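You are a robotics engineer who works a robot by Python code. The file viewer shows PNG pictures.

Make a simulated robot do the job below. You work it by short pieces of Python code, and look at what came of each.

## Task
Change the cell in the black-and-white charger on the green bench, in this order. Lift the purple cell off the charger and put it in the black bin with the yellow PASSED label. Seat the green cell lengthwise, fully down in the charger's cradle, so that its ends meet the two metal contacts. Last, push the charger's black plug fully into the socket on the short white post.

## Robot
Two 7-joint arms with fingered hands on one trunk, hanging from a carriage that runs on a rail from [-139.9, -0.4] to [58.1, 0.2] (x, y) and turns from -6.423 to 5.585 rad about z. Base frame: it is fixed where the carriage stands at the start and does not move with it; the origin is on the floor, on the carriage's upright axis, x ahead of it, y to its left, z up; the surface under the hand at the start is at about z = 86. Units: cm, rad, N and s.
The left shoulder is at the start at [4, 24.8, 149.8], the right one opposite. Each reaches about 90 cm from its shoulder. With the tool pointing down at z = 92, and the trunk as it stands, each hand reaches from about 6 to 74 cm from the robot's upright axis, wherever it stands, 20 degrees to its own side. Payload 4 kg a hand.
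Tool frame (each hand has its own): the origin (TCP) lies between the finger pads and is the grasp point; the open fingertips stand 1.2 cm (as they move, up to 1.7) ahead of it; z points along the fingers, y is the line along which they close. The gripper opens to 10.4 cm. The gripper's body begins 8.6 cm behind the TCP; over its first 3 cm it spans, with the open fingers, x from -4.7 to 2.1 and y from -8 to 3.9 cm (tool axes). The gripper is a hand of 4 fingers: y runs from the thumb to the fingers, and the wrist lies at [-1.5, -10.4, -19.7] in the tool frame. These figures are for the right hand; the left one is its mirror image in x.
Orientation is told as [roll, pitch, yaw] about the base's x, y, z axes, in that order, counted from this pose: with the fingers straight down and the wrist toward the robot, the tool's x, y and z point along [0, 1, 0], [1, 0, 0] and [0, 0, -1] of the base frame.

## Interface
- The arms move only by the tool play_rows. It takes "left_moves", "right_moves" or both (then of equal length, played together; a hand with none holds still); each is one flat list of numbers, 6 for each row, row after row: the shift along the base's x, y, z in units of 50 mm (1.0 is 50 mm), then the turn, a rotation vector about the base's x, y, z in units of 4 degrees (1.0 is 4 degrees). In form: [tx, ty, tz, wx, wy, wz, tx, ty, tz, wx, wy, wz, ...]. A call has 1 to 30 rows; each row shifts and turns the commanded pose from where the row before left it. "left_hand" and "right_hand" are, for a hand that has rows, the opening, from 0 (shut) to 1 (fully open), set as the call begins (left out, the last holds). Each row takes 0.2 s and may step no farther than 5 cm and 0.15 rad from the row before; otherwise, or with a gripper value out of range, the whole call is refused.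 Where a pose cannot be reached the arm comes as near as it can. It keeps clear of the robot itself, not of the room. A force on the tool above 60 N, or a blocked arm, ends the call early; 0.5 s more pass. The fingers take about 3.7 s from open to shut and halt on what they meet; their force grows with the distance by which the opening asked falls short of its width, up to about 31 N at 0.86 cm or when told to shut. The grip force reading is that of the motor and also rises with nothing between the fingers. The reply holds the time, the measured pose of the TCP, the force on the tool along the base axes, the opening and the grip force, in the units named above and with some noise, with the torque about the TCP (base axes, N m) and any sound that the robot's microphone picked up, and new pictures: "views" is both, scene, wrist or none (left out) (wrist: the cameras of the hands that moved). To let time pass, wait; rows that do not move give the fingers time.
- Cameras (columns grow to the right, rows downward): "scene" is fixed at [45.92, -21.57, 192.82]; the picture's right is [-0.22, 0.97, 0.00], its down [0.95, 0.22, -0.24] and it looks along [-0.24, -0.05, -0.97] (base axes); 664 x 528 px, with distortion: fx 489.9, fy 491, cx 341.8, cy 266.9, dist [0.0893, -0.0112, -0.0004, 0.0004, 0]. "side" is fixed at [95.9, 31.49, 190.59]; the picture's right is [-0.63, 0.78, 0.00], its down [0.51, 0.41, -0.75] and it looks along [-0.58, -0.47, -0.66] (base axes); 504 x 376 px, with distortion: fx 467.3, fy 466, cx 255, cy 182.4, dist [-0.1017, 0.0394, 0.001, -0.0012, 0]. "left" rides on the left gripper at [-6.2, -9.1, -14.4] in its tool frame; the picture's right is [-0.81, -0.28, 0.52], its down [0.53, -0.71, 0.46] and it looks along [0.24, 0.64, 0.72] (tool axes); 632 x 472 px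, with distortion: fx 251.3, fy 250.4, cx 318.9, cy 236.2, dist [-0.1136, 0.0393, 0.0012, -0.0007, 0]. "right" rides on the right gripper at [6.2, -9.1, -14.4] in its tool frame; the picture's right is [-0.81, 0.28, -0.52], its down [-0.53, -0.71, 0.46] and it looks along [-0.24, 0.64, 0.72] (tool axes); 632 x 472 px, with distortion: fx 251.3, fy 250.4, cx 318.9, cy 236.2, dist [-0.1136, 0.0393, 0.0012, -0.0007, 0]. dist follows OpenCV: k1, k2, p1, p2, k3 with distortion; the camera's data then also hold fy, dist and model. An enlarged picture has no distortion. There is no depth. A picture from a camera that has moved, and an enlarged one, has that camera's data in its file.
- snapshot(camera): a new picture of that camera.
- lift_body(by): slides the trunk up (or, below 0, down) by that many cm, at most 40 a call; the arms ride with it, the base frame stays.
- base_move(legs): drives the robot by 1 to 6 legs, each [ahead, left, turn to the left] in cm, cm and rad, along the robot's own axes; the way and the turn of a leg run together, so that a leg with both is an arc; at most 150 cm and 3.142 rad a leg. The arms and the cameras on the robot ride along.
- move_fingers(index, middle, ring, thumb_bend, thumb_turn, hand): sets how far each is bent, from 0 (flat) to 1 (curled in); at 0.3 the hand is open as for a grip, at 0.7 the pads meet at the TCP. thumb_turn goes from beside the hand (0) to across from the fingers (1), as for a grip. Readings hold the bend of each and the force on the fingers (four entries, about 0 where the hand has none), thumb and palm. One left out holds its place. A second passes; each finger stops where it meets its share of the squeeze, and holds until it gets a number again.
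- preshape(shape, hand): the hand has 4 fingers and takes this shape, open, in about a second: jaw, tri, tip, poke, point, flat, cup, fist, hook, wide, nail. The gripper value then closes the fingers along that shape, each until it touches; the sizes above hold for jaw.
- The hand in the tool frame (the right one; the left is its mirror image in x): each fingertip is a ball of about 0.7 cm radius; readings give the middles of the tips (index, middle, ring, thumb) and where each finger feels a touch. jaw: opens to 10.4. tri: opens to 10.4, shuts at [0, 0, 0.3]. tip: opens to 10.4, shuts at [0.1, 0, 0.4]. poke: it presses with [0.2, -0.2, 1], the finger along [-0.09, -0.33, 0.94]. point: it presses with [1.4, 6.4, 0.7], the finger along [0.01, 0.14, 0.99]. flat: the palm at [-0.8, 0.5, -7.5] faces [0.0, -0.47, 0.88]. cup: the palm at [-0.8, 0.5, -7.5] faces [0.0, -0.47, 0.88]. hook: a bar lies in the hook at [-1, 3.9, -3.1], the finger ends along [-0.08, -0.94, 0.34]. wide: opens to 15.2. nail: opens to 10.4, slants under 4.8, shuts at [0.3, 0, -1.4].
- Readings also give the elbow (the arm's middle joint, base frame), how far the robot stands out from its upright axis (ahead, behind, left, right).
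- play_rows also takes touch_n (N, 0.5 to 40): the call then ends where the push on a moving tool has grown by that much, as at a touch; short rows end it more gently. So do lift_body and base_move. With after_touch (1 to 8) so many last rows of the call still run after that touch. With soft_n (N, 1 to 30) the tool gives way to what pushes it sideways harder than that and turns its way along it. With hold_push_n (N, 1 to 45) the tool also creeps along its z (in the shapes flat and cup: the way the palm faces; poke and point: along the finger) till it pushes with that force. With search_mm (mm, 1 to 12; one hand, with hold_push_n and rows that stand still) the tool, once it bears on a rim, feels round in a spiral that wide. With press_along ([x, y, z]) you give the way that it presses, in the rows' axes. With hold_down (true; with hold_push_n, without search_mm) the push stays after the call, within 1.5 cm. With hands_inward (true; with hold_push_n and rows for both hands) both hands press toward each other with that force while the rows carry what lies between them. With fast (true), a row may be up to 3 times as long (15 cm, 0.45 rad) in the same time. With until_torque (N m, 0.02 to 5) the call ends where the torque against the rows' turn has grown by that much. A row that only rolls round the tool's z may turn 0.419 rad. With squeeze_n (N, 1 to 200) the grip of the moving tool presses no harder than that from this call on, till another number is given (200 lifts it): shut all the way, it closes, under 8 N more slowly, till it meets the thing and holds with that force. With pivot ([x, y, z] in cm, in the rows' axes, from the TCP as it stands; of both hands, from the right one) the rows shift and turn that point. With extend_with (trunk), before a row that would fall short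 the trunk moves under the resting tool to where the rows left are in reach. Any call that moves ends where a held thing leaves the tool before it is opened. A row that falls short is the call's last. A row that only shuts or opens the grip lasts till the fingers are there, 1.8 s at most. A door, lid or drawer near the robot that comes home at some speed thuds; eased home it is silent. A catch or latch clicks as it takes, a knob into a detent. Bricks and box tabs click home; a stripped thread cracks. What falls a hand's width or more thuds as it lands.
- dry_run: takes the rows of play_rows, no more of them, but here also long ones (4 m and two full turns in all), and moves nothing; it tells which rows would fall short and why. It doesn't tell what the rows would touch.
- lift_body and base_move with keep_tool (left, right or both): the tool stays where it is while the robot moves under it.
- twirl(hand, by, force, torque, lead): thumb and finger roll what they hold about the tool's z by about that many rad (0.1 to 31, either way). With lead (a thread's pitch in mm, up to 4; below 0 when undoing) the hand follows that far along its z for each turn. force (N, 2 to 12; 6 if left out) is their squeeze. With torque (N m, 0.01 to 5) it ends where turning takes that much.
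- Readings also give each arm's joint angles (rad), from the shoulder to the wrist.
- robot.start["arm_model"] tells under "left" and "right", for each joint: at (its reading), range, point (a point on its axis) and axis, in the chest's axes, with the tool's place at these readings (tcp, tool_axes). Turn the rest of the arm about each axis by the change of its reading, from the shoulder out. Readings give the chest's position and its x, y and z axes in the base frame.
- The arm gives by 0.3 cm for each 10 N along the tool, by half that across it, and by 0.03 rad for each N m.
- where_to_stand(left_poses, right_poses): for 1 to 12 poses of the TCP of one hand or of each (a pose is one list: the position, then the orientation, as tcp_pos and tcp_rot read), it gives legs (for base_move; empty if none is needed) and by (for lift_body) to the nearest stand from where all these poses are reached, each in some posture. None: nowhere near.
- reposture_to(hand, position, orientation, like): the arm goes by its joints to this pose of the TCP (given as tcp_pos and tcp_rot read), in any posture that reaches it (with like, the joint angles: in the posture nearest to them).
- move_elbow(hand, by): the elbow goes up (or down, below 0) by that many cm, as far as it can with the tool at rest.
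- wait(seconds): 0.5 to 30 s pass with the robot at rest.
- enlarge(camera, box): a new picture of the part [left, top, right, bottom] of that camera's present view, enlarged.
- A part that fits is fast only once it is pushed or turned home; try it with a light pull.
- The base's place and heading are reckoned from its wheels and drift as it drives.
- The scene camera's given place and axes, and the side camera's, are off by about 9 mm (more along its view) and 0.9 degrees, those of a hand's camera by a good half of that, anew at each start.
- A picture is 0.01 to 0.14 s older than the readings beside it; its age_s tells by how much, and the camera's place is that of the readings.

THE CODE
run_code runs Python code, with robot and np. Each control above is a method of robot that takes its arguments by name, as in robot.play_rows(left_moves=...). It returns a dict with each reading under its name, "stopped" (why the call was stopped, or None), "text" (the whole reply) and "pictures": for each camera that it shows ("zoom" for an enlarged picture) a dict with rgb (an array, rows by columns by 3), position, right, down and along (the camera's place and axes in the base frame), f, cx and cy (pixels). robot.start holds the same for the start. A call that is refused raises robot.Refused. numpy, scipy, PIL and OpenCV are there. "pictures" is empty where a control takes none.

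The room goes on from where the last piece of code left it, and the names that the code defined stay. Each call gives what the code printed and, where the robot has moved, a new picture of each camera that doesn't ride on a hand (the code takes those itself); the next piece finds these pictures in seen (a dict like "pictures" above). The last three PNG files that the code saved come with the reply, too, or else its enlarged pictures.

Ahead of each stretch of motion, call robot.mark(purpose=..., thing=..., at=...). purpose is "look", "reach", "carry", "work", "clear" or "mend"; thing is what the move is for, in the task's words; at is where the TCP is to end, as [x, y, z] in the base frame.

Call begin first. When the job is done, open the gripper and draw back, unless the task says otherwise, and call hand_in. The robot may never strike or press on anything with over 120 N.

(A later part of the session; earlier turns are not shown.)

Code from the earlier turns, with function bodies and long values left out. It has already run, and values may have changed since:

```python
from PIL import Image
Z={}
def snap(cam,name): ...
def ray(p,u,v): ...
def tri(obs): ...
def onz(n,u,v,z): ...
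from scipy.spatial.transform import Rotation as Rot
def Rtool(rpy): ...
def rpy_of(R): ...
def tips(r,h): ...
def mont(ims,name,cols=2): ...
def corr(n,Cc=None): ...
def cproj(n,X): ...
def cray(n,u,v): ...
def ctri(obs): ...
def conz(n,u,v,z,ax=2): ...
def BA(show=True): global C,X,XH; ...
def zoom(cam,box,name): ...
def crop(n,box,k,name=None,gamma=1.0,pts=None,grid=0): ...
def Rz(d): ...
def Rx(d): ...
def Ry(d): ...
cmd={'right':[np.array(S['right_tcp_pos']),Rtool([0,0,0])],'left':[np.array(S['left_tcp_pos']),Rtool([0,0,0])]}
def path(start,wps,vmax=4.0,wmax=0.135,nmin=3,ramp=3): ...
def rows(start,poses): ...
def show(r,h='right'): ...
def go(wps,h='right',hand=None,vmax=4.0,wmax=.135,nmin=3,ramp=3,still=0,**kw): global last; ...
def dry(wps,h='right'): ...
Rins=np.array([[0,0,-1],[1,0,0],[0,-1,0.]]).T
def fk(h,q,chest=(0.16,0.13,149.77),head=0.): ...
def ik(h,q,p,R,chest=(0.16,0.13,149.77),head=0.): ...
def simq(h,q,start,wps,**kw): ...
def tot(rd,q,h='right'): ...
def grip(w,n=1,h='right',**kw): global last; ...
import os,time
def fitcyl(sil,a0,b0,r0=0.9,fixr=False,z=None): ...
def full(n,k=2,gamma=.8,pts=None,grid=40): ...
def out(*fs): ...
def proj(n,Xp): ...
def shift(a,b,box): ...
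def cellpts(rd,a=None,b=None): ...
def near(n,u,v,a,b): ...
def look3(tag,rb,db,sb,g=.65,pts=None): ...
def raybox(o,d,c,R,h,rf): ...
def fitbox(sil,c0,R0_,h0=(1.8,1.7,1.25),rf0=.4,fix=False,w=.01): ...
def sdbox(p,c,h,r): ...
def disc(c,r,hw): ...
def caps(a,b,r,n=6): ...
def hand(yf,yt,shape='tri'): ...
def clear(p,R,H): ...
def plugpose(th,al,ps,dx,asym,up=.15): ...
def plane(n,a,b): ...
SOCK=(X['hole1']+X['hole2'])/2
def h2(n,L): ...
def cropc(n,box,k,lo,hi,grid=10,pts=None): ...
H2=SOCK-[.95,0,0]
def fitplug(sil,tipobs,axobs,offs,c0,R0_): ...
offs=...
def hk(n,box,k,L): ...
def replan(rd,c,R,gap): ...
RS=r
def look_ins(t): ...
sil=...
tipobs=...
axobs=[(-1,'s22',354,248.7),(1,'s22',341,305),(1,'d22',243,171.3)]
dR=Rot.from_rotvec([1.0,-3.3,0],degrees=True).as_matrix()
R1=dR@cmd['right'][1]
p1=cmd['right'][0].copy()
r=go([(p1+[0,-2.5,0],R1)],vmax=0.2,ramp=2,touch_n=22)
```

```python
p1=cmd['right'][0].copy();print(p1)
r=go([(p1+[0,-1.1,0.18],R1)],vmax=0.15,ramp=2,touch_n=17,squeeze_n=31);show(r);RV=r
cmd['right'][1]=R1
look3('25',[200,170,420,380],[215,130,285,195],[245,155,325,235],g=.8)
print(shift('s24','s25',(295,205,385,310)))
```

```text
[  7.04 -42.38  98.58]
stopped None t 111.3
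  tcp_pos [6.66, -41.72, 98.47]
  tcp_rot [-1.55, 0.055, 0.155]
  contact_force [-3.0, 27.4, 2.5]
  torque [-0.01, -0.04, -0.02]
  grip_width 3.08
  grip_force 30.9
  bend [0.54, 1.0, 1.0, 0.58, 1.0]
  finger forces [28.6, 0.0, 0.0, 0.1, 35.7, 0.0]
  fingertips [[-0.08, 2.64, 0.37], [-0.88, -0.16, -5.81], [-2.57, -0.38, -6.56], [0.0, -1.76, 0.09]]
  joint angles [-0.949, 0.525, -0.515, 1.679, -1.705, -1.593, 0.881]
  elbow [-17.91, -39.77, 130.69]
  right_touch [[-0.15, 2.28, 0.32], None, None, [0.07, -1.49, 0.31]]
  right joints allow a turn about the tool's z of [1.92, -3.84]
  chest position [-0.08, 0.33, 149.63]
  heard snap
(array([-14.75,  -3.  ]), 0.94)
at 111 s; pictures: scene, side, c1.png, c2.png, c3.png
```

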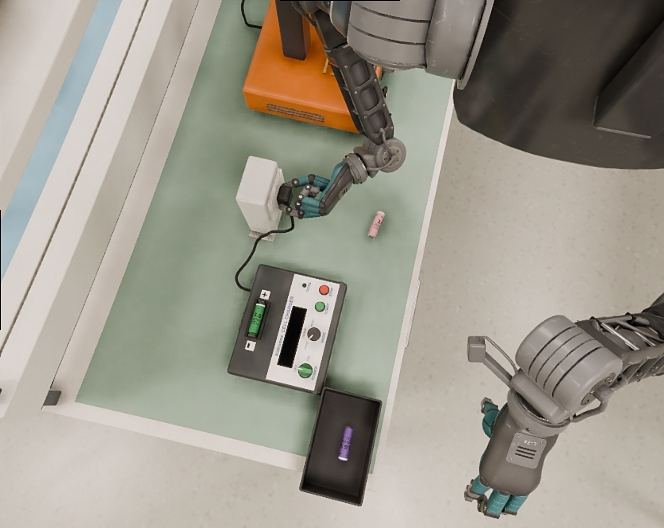

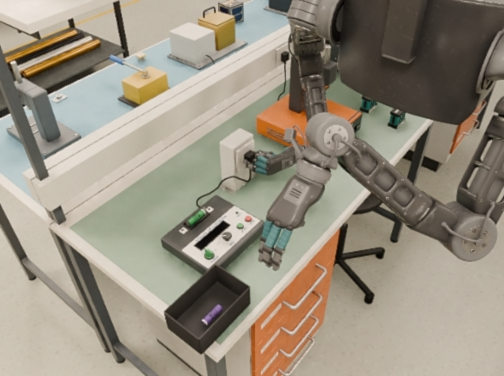

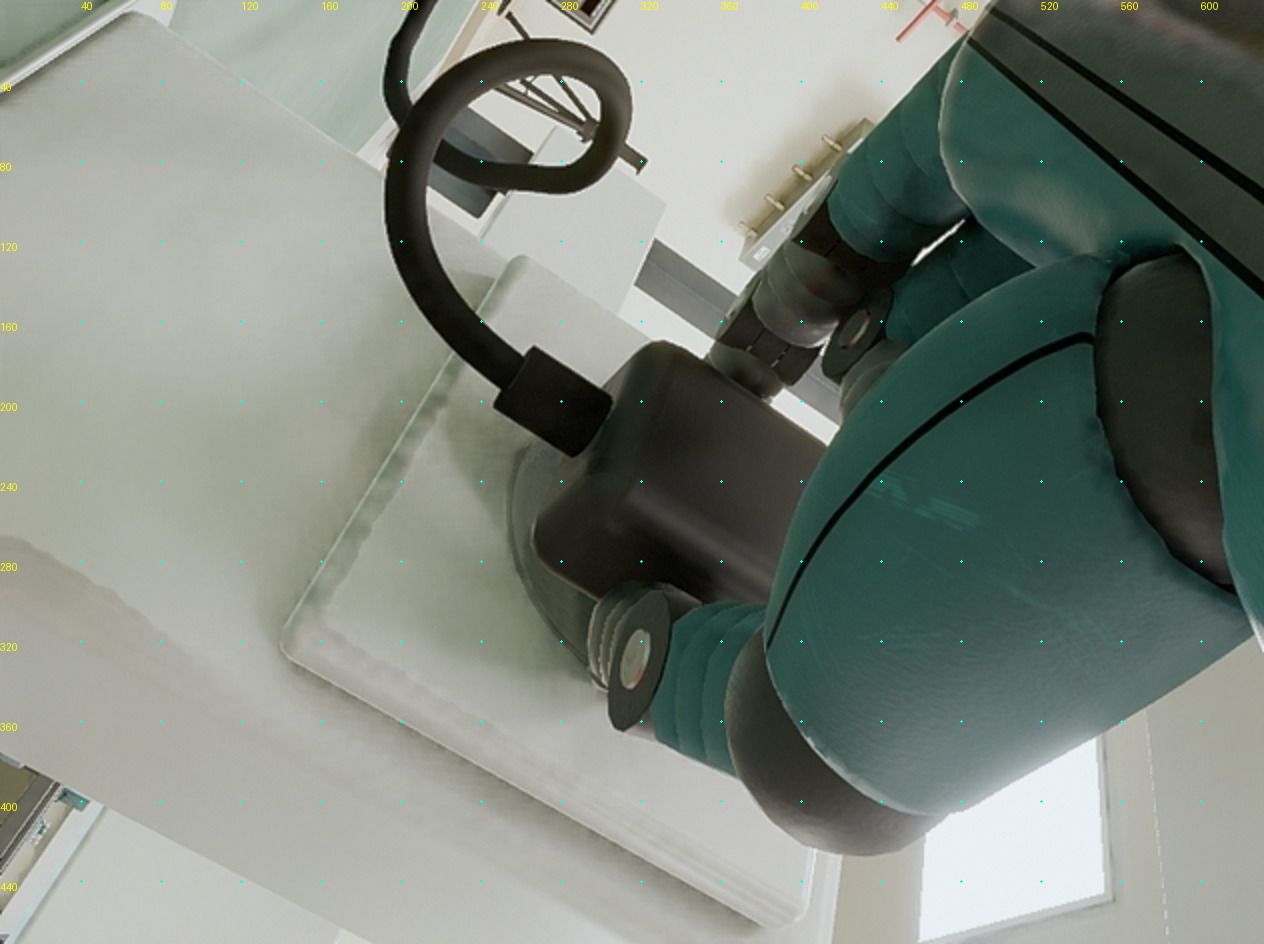

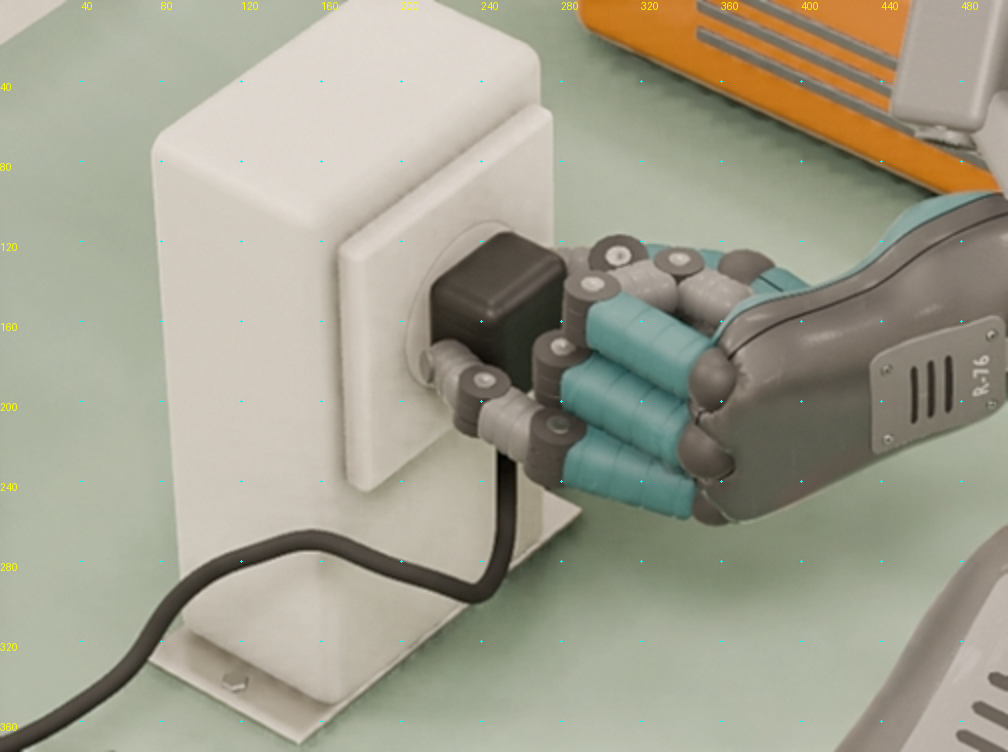

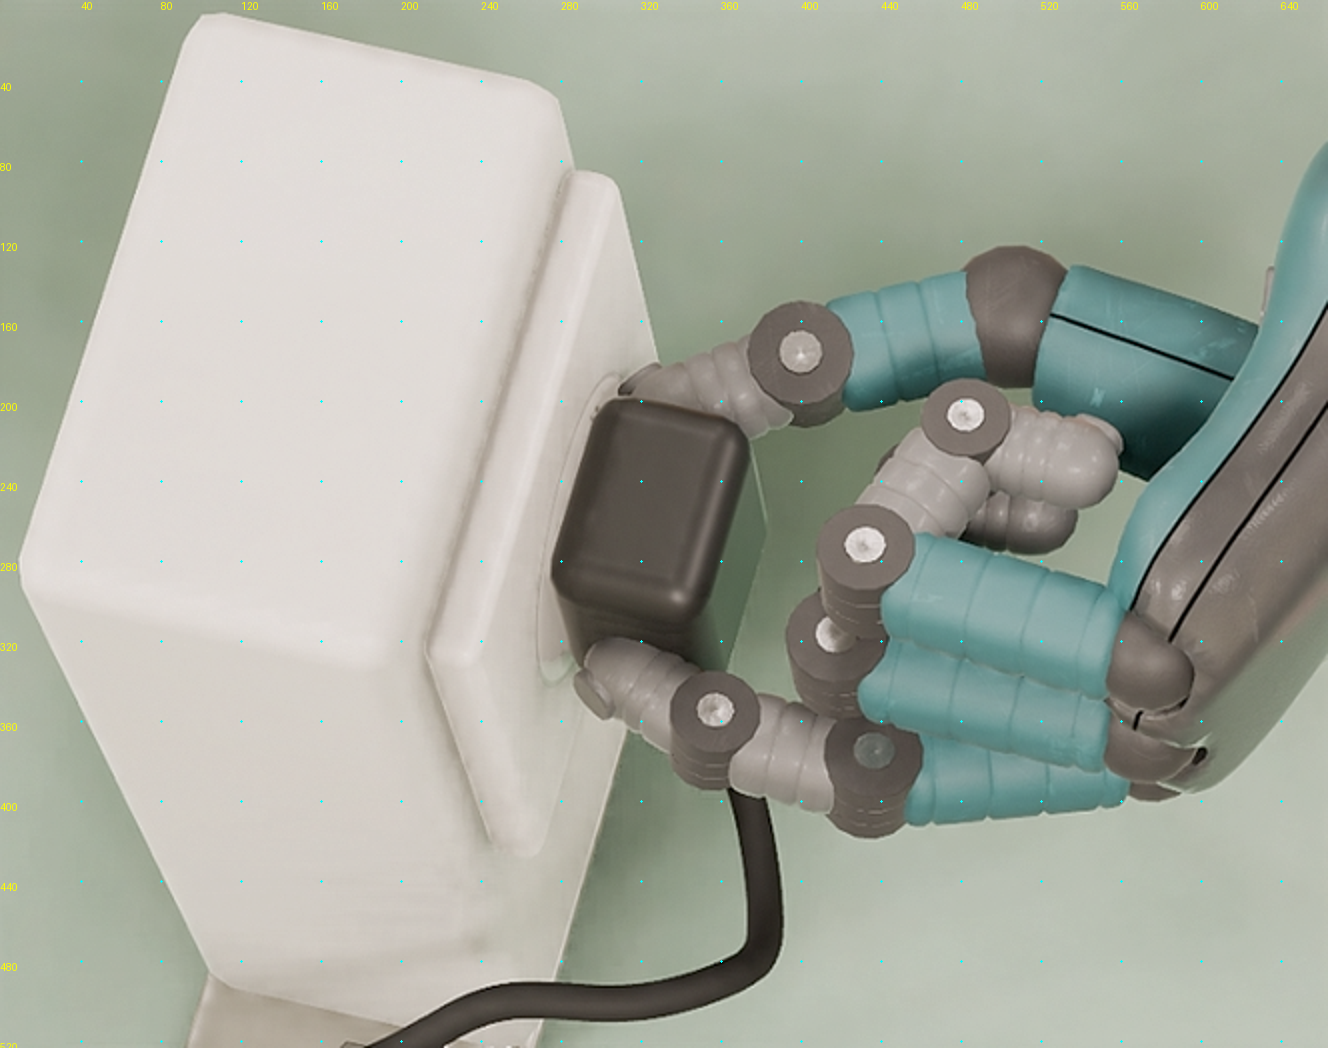

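```python
def plugfit_flush(t,sS,sD):
    sil=[(n,u+offs[k][0],v+offs[k][1]) for L,k in((h2('s'+t,sS),'s20'),(h2('d'+t,sD),'d20')) for n,u,v in L]
    c_,R_,_,_,res=fitbox(sil,SOCK+[0,1.3,0],Rins,(2.0,1.79,1.28),.61,fix=True,w=.05)
    print('centre-socket',c_-SOCK,'gap',(c_-SOCK)[1]-1.28,Rot.from_matrix(R_@Rins.T).as_rotvec(degrees=True),res.std())
plugfit_flush('25',[(620,399),(680,406),(730,417),(749,442),(767,535),(740,630),(580,660),(552,575),(570,500),(596,420)],[(508,232),(545,246),(565,268),(563,320),(470,255),(432,288),(431,335)])
p1=cmd['right'][0].copy();print(p1)
r=go([([7.0,-41.38,98.6],R1)],vmax=0.3,ramp=2,still=2);show(r);RW=r
look3('26',[200,170,420,380],[215,130,285,195],[245,155,325,235],g=.8)
print(shift('s25','s26',(280,202,370,305)))
```

```text
centre-socket [0.07 1.31 0.  ] gap 0.03049197837648987 [ 0.59 -1.64  2.37] 0.03608851489182051
[  7.04 -43.48  98.76]
stopped None t 113.6
  tcp_pos [6.79, -41.49, 98.48]
  tcp_rot [-1.565, 0.058, 0.148]
  contact_force [-1.4, -1.2, 0.7]
  torque [0.0, 0.01, 0.03]
  grip_width 2.87
  grip_force 31.0
  bend [0.55, 1.0, 1.0, 0.58, 1.0]
  finger forces [25.3, 0.0, 0.0, 0.1, 27.7, 0.1]
  fingertips [[-0.08, 2.64, 0.39], [-0.88, -0.16, -5.81], [-2.57, -0.38, -6.56], [0.06, -1.74, 0.27]]
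  joint angles [-0.934, 0.504, -0.525, 1.667, -1.716, -1.604, 0.864]
  elbow [-17.69, -39.28, 130.0]
  right_mean force [-2.74, -1.49, 0.0]
  right_touch [[-0.1, 2.24, 0.34], None, None, [0.12, -1.37, 0.26]]
  right joints allow a turn about the tool's z of [1.571, -3.491]
  chest position [-0.02, 0.03, 149.67]
(array([0., 0.]), 1.0)
at 114 s; pictures: scene, side, c1.png, c2.png, c3.png
```

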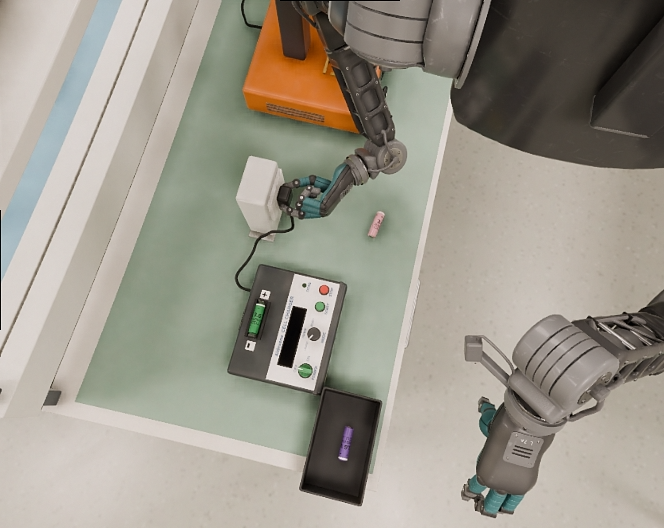

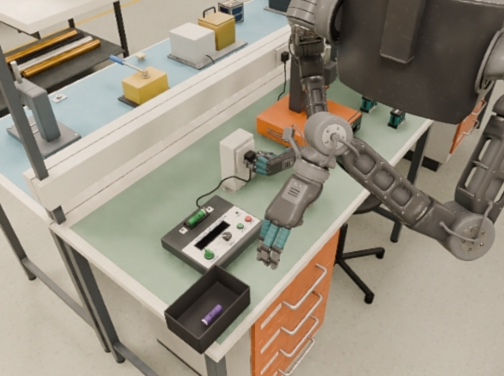

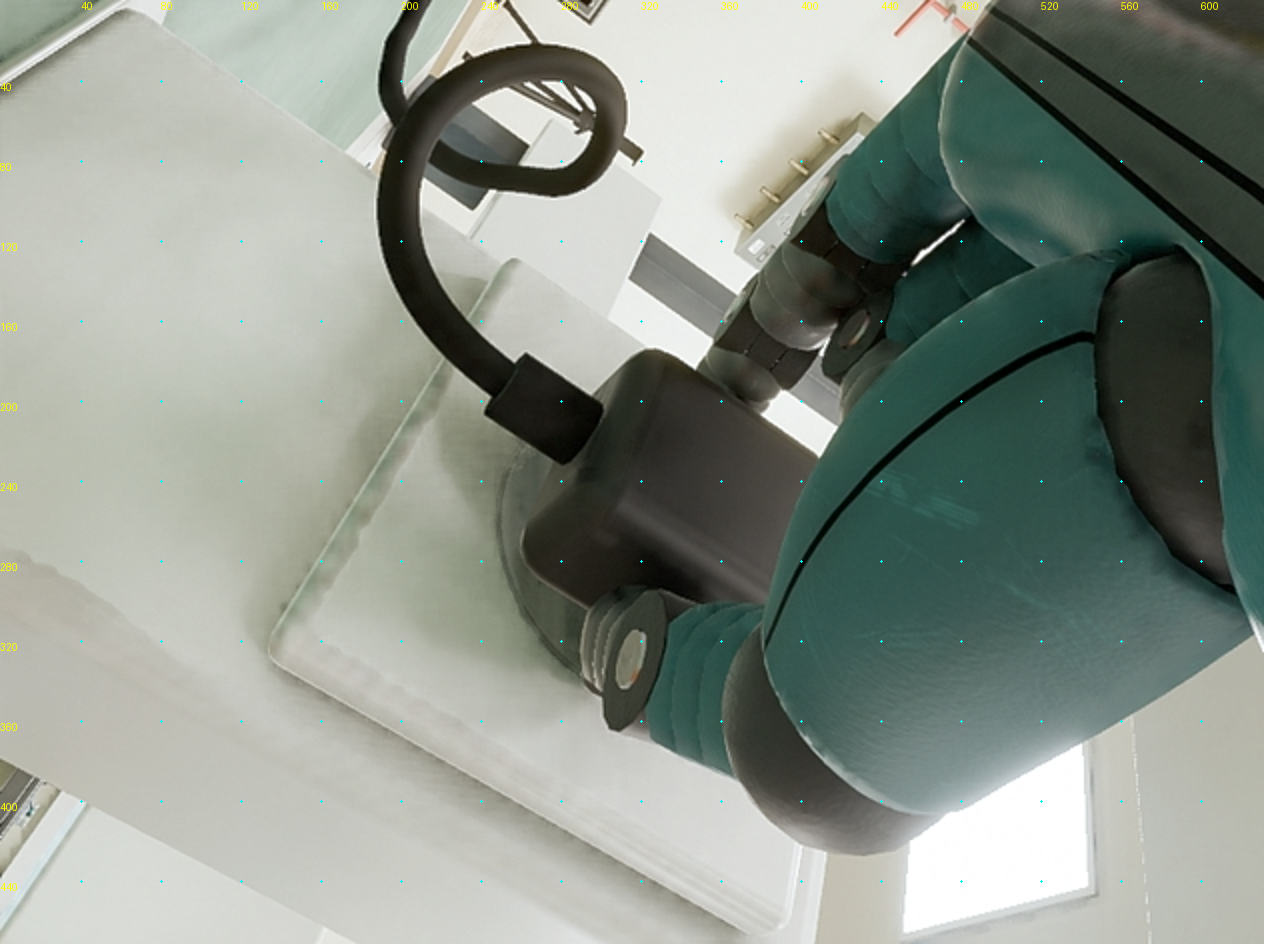

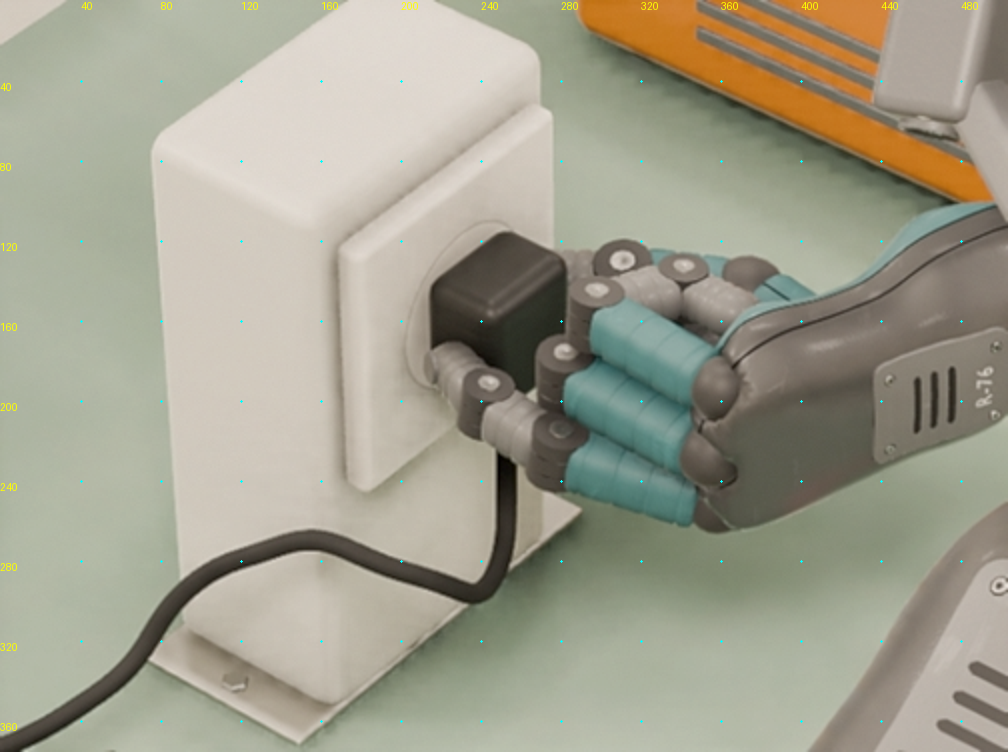

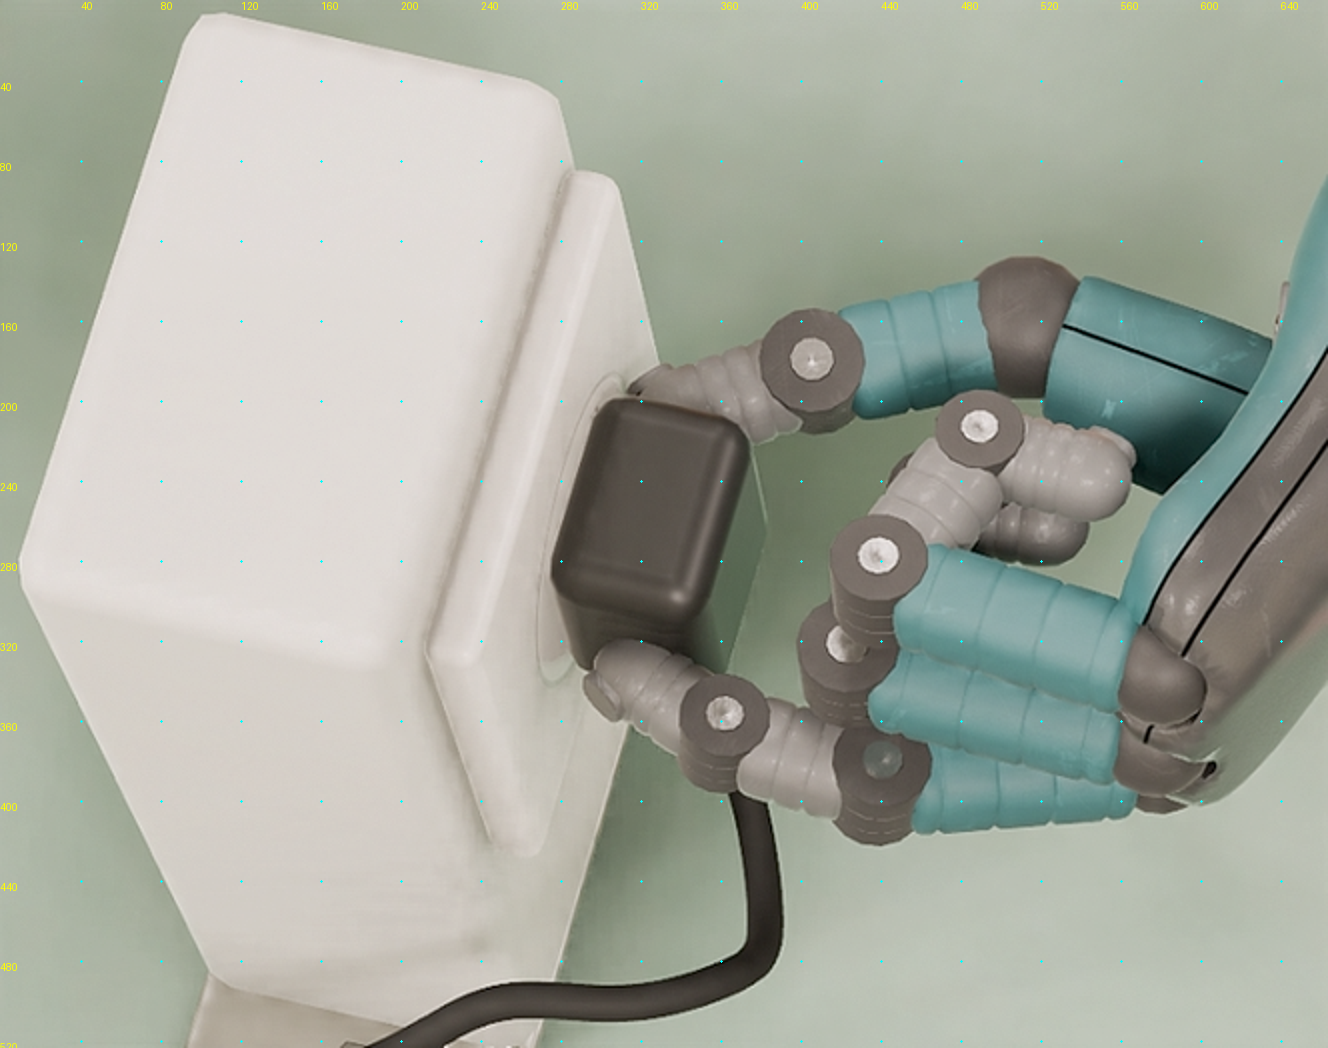

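```python
r=go([([6.95,-41.15,98.6],R1)],nmin=1,ramp=1,still=2);print(r['right_mean force'],r.get('heard'))
zoom('scene',[245,155,325,235],'s27');sh=shift('s25','s27',(280,202,370,305));print(sh);os.remove('s27.png')
if np.abs(sh[0]).max()<1.2:
    Wb=[([7.0,-37.0,98.8],R1),([8.5,-31.5,102],R1)]
    d=dry(path(cmd['right'],Wb,vmax=2.5))
    robot.mark(purpose='clear',thing="charger's black plug",at=[8.5,-31.5,102])
    r=grip(0.62);print(r['right_grip_width'],r['right_finger forces'])
    if 'every row' in d['text']:
        r=go(Wb,hand=1.0,vmax=2.5);show(r)
    zoom('scene',[245,155,325,235],'s28');print(shift('s25','s28',(280,202,370,305)))
    zoom('side',[205,120,295,210],'d28');zoom('scene',[215,255,365,405],'s28c');zoom('side',[172,200,232,248],'d28c');zoom('scene',[280,370,410,515],'s28b');zoom('right',[170,220,390,430],'r28')
    L=['s28','s28c','s28b','d28','d28c','r28']
    for f in L: os.remove(f+'.png')
    mont([Image.fromarray(Z[n]['rgb']) for n in L],'c1.png',3)
```

```text
[-1.57, -4.36, -0.88] None
(array([0., 0.]), 0.99)
every row is in reach
right fingertips at the last pose, as now bent (base frame): [[11.0, -31.6, 101.8], [7.4, -25.8, 102.8], [7.2, -25.1, 104.4], [6.5, -32.0, 101.9]]
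6.29 [0.0, 0.0, 0.1, 0.0, 0.1, 0.0]
stopped None t 118.1
  tcp_pos [8.35, -31.59, 101.8]
  tcp_rot [-1.563, 0.058, 0.148]
  contact_force [0.6, 0.3, 0.4]
  torque [-0.02, 0.0, 0.01]
  grip_width 10.02
  grip_force 0.0
  bend [0.3, 0.93, 0.95, 0.16, 0.98]
  finger forces [0.0, 0.0, 0.1, 0.1, 0.1, 0.0]
  fingertips [[0.0, 5.97, 0.28], [-0.97, -0.38, -4.75], [-2.49, -0.65, -5.51], [0.03, -5.99, 0.16]]
  joint angles [-0.908, 0.365, -0.644, 1.766, -1.847, -1.651, 0.654]
  elbow [-19.11, -34.54, 128.77]
  right joints allow a turn about the tool's z of [1.222, -2.443]
  chest position [0.01, 0.05, 149.67]
(array([-0.25,  0.5 ]), 0.98)
at 118 s; pictures: scene, side, c1.png
```

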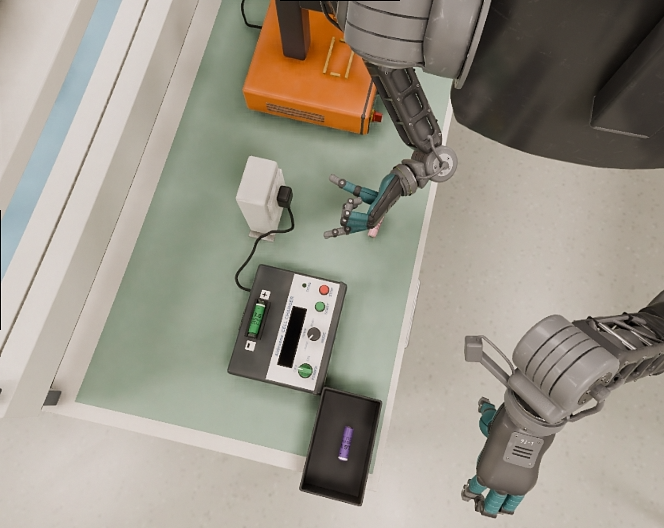

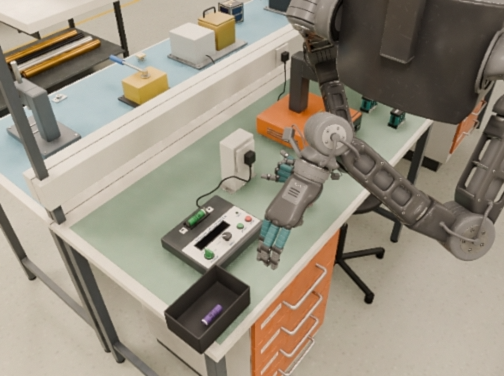

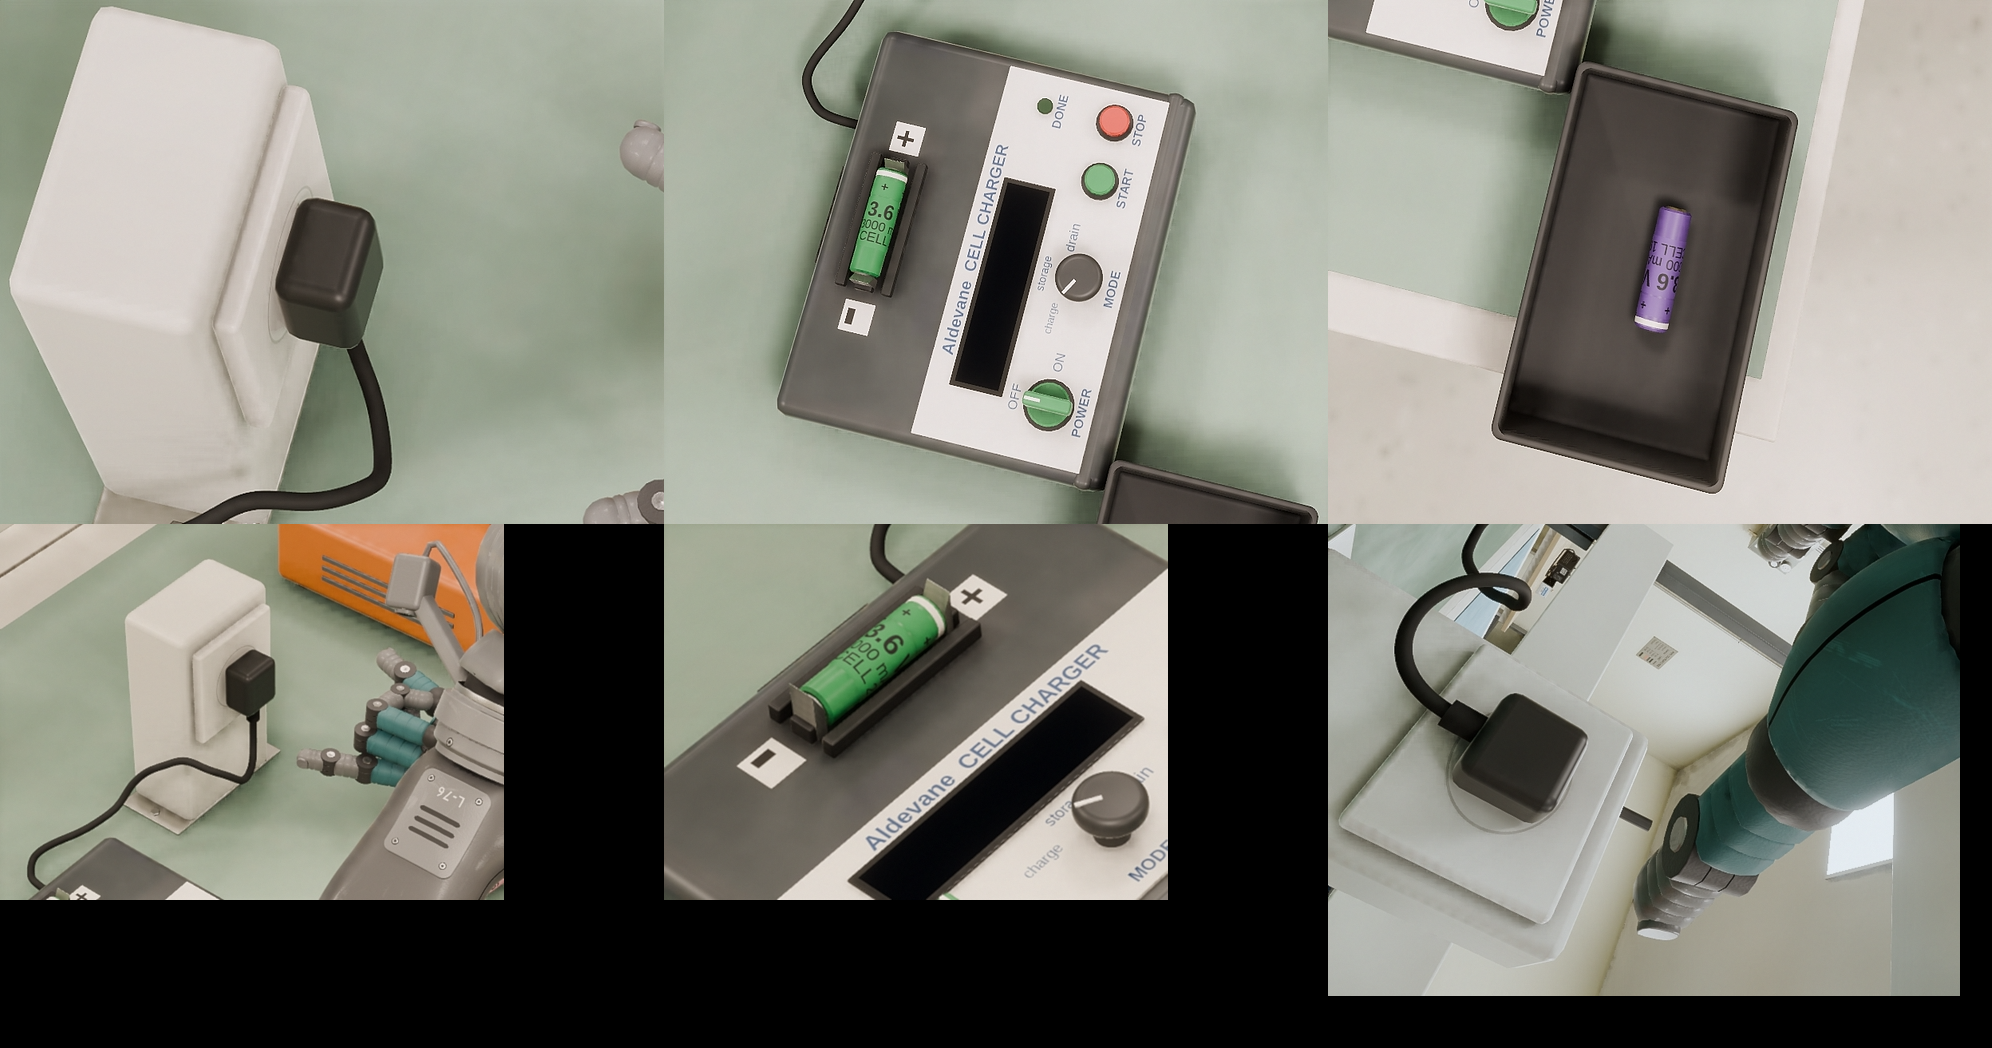

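```python
zoom('scene',[232,282,312,358],'s29');zoom('scene',[345,195,405,255],'s29p')
os.remove('s29.png')
mont([crop('s29',(130,100,340,410),4,None,.7,grid=20),crop('d28c',(100,40,330,240),5,None,.7,grid=20)],'c1.png')
m=ctri([('s28c',220.5,186.5),('d28c',242,88)]);print('+ mark on top of cell',m,'label plane',ctri([('s_cr',280,86),('d_cr',307.5,72)]),ctri([('s_cr',170,436),('d_cr',99,235)]))
def green_edges(n,rowsv):
    a=Z[n]['rgb'].astype(int);g=(a[...,1]-np.maximum(a[...,0],a[...,2]))>18;o=[]
    for v in rowsv:
        u=np.where(g[v,150:310])[0]+150;o+=[(n,u.min()-.5,v),(n,u.max()+.5,v)]
    return o
sil=green_edges('s29',[190,205,300,320])+[e for i,e in enumerate(green_edges('d28c',[85,92,140,148])) if i%2==0]
print(sil);print(fitcyl(sil,[28.95,-41.6,91.9],[35.45,-41.6,91.9],fixr=True))
```

```text
+ mark on top of cell (array([ 30.21, -41.76,  92.84]), [0.0, 0.0]) label plane (array([ 26.81, -41.68,  91.09]), [0.02, 0.02]) (array([ 37.84, -41.96,  91.06]), [0.0, 0.0])
[('s29', np.float64(210.5), 190), ('s29', np.float64(275.5), 190), ('s29', np.float64(205.5), 205), ('s29', np.float64(272.5), 205), ('s29', np.float64(179.5), 300), ('s29', np.float64(244.5), 300), ('s29', np.float64(173.5), 320), ('s29', np.float64(238.5), 320), ('d28c', np.float64(230.5), 85), ('d28c', np.float64(222.5), 92), ('d28c', np.float64(163.5), 140), ('d28c', np.float64(154.5), 148)]
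(array([ 28.95, -41.67,  92.07]), array([ 35.45, -41.71,  91.9 ]), np.float64(0.9025731890383215), array([ 0.04,  0.02,  0.06,  0.06,  0.01,  0.03,  0.02,  0.02,  0.  , -0.01,  0.01, -0.01]))
at 118 s; pictures: s29p.png
```

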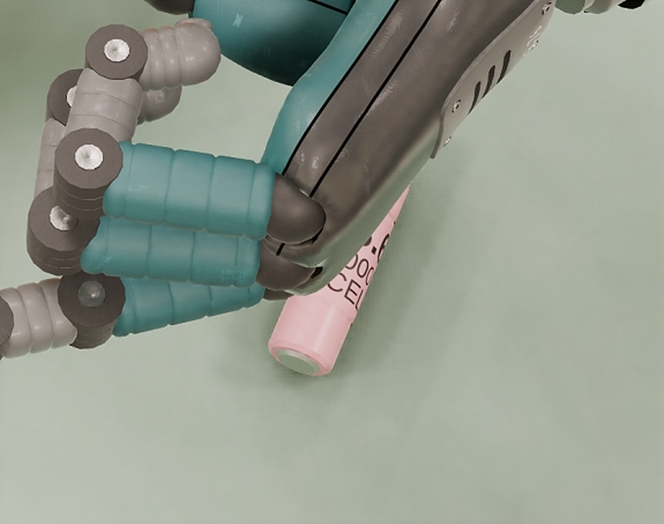

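Request:
hand_in()

```text
Handed in.
```

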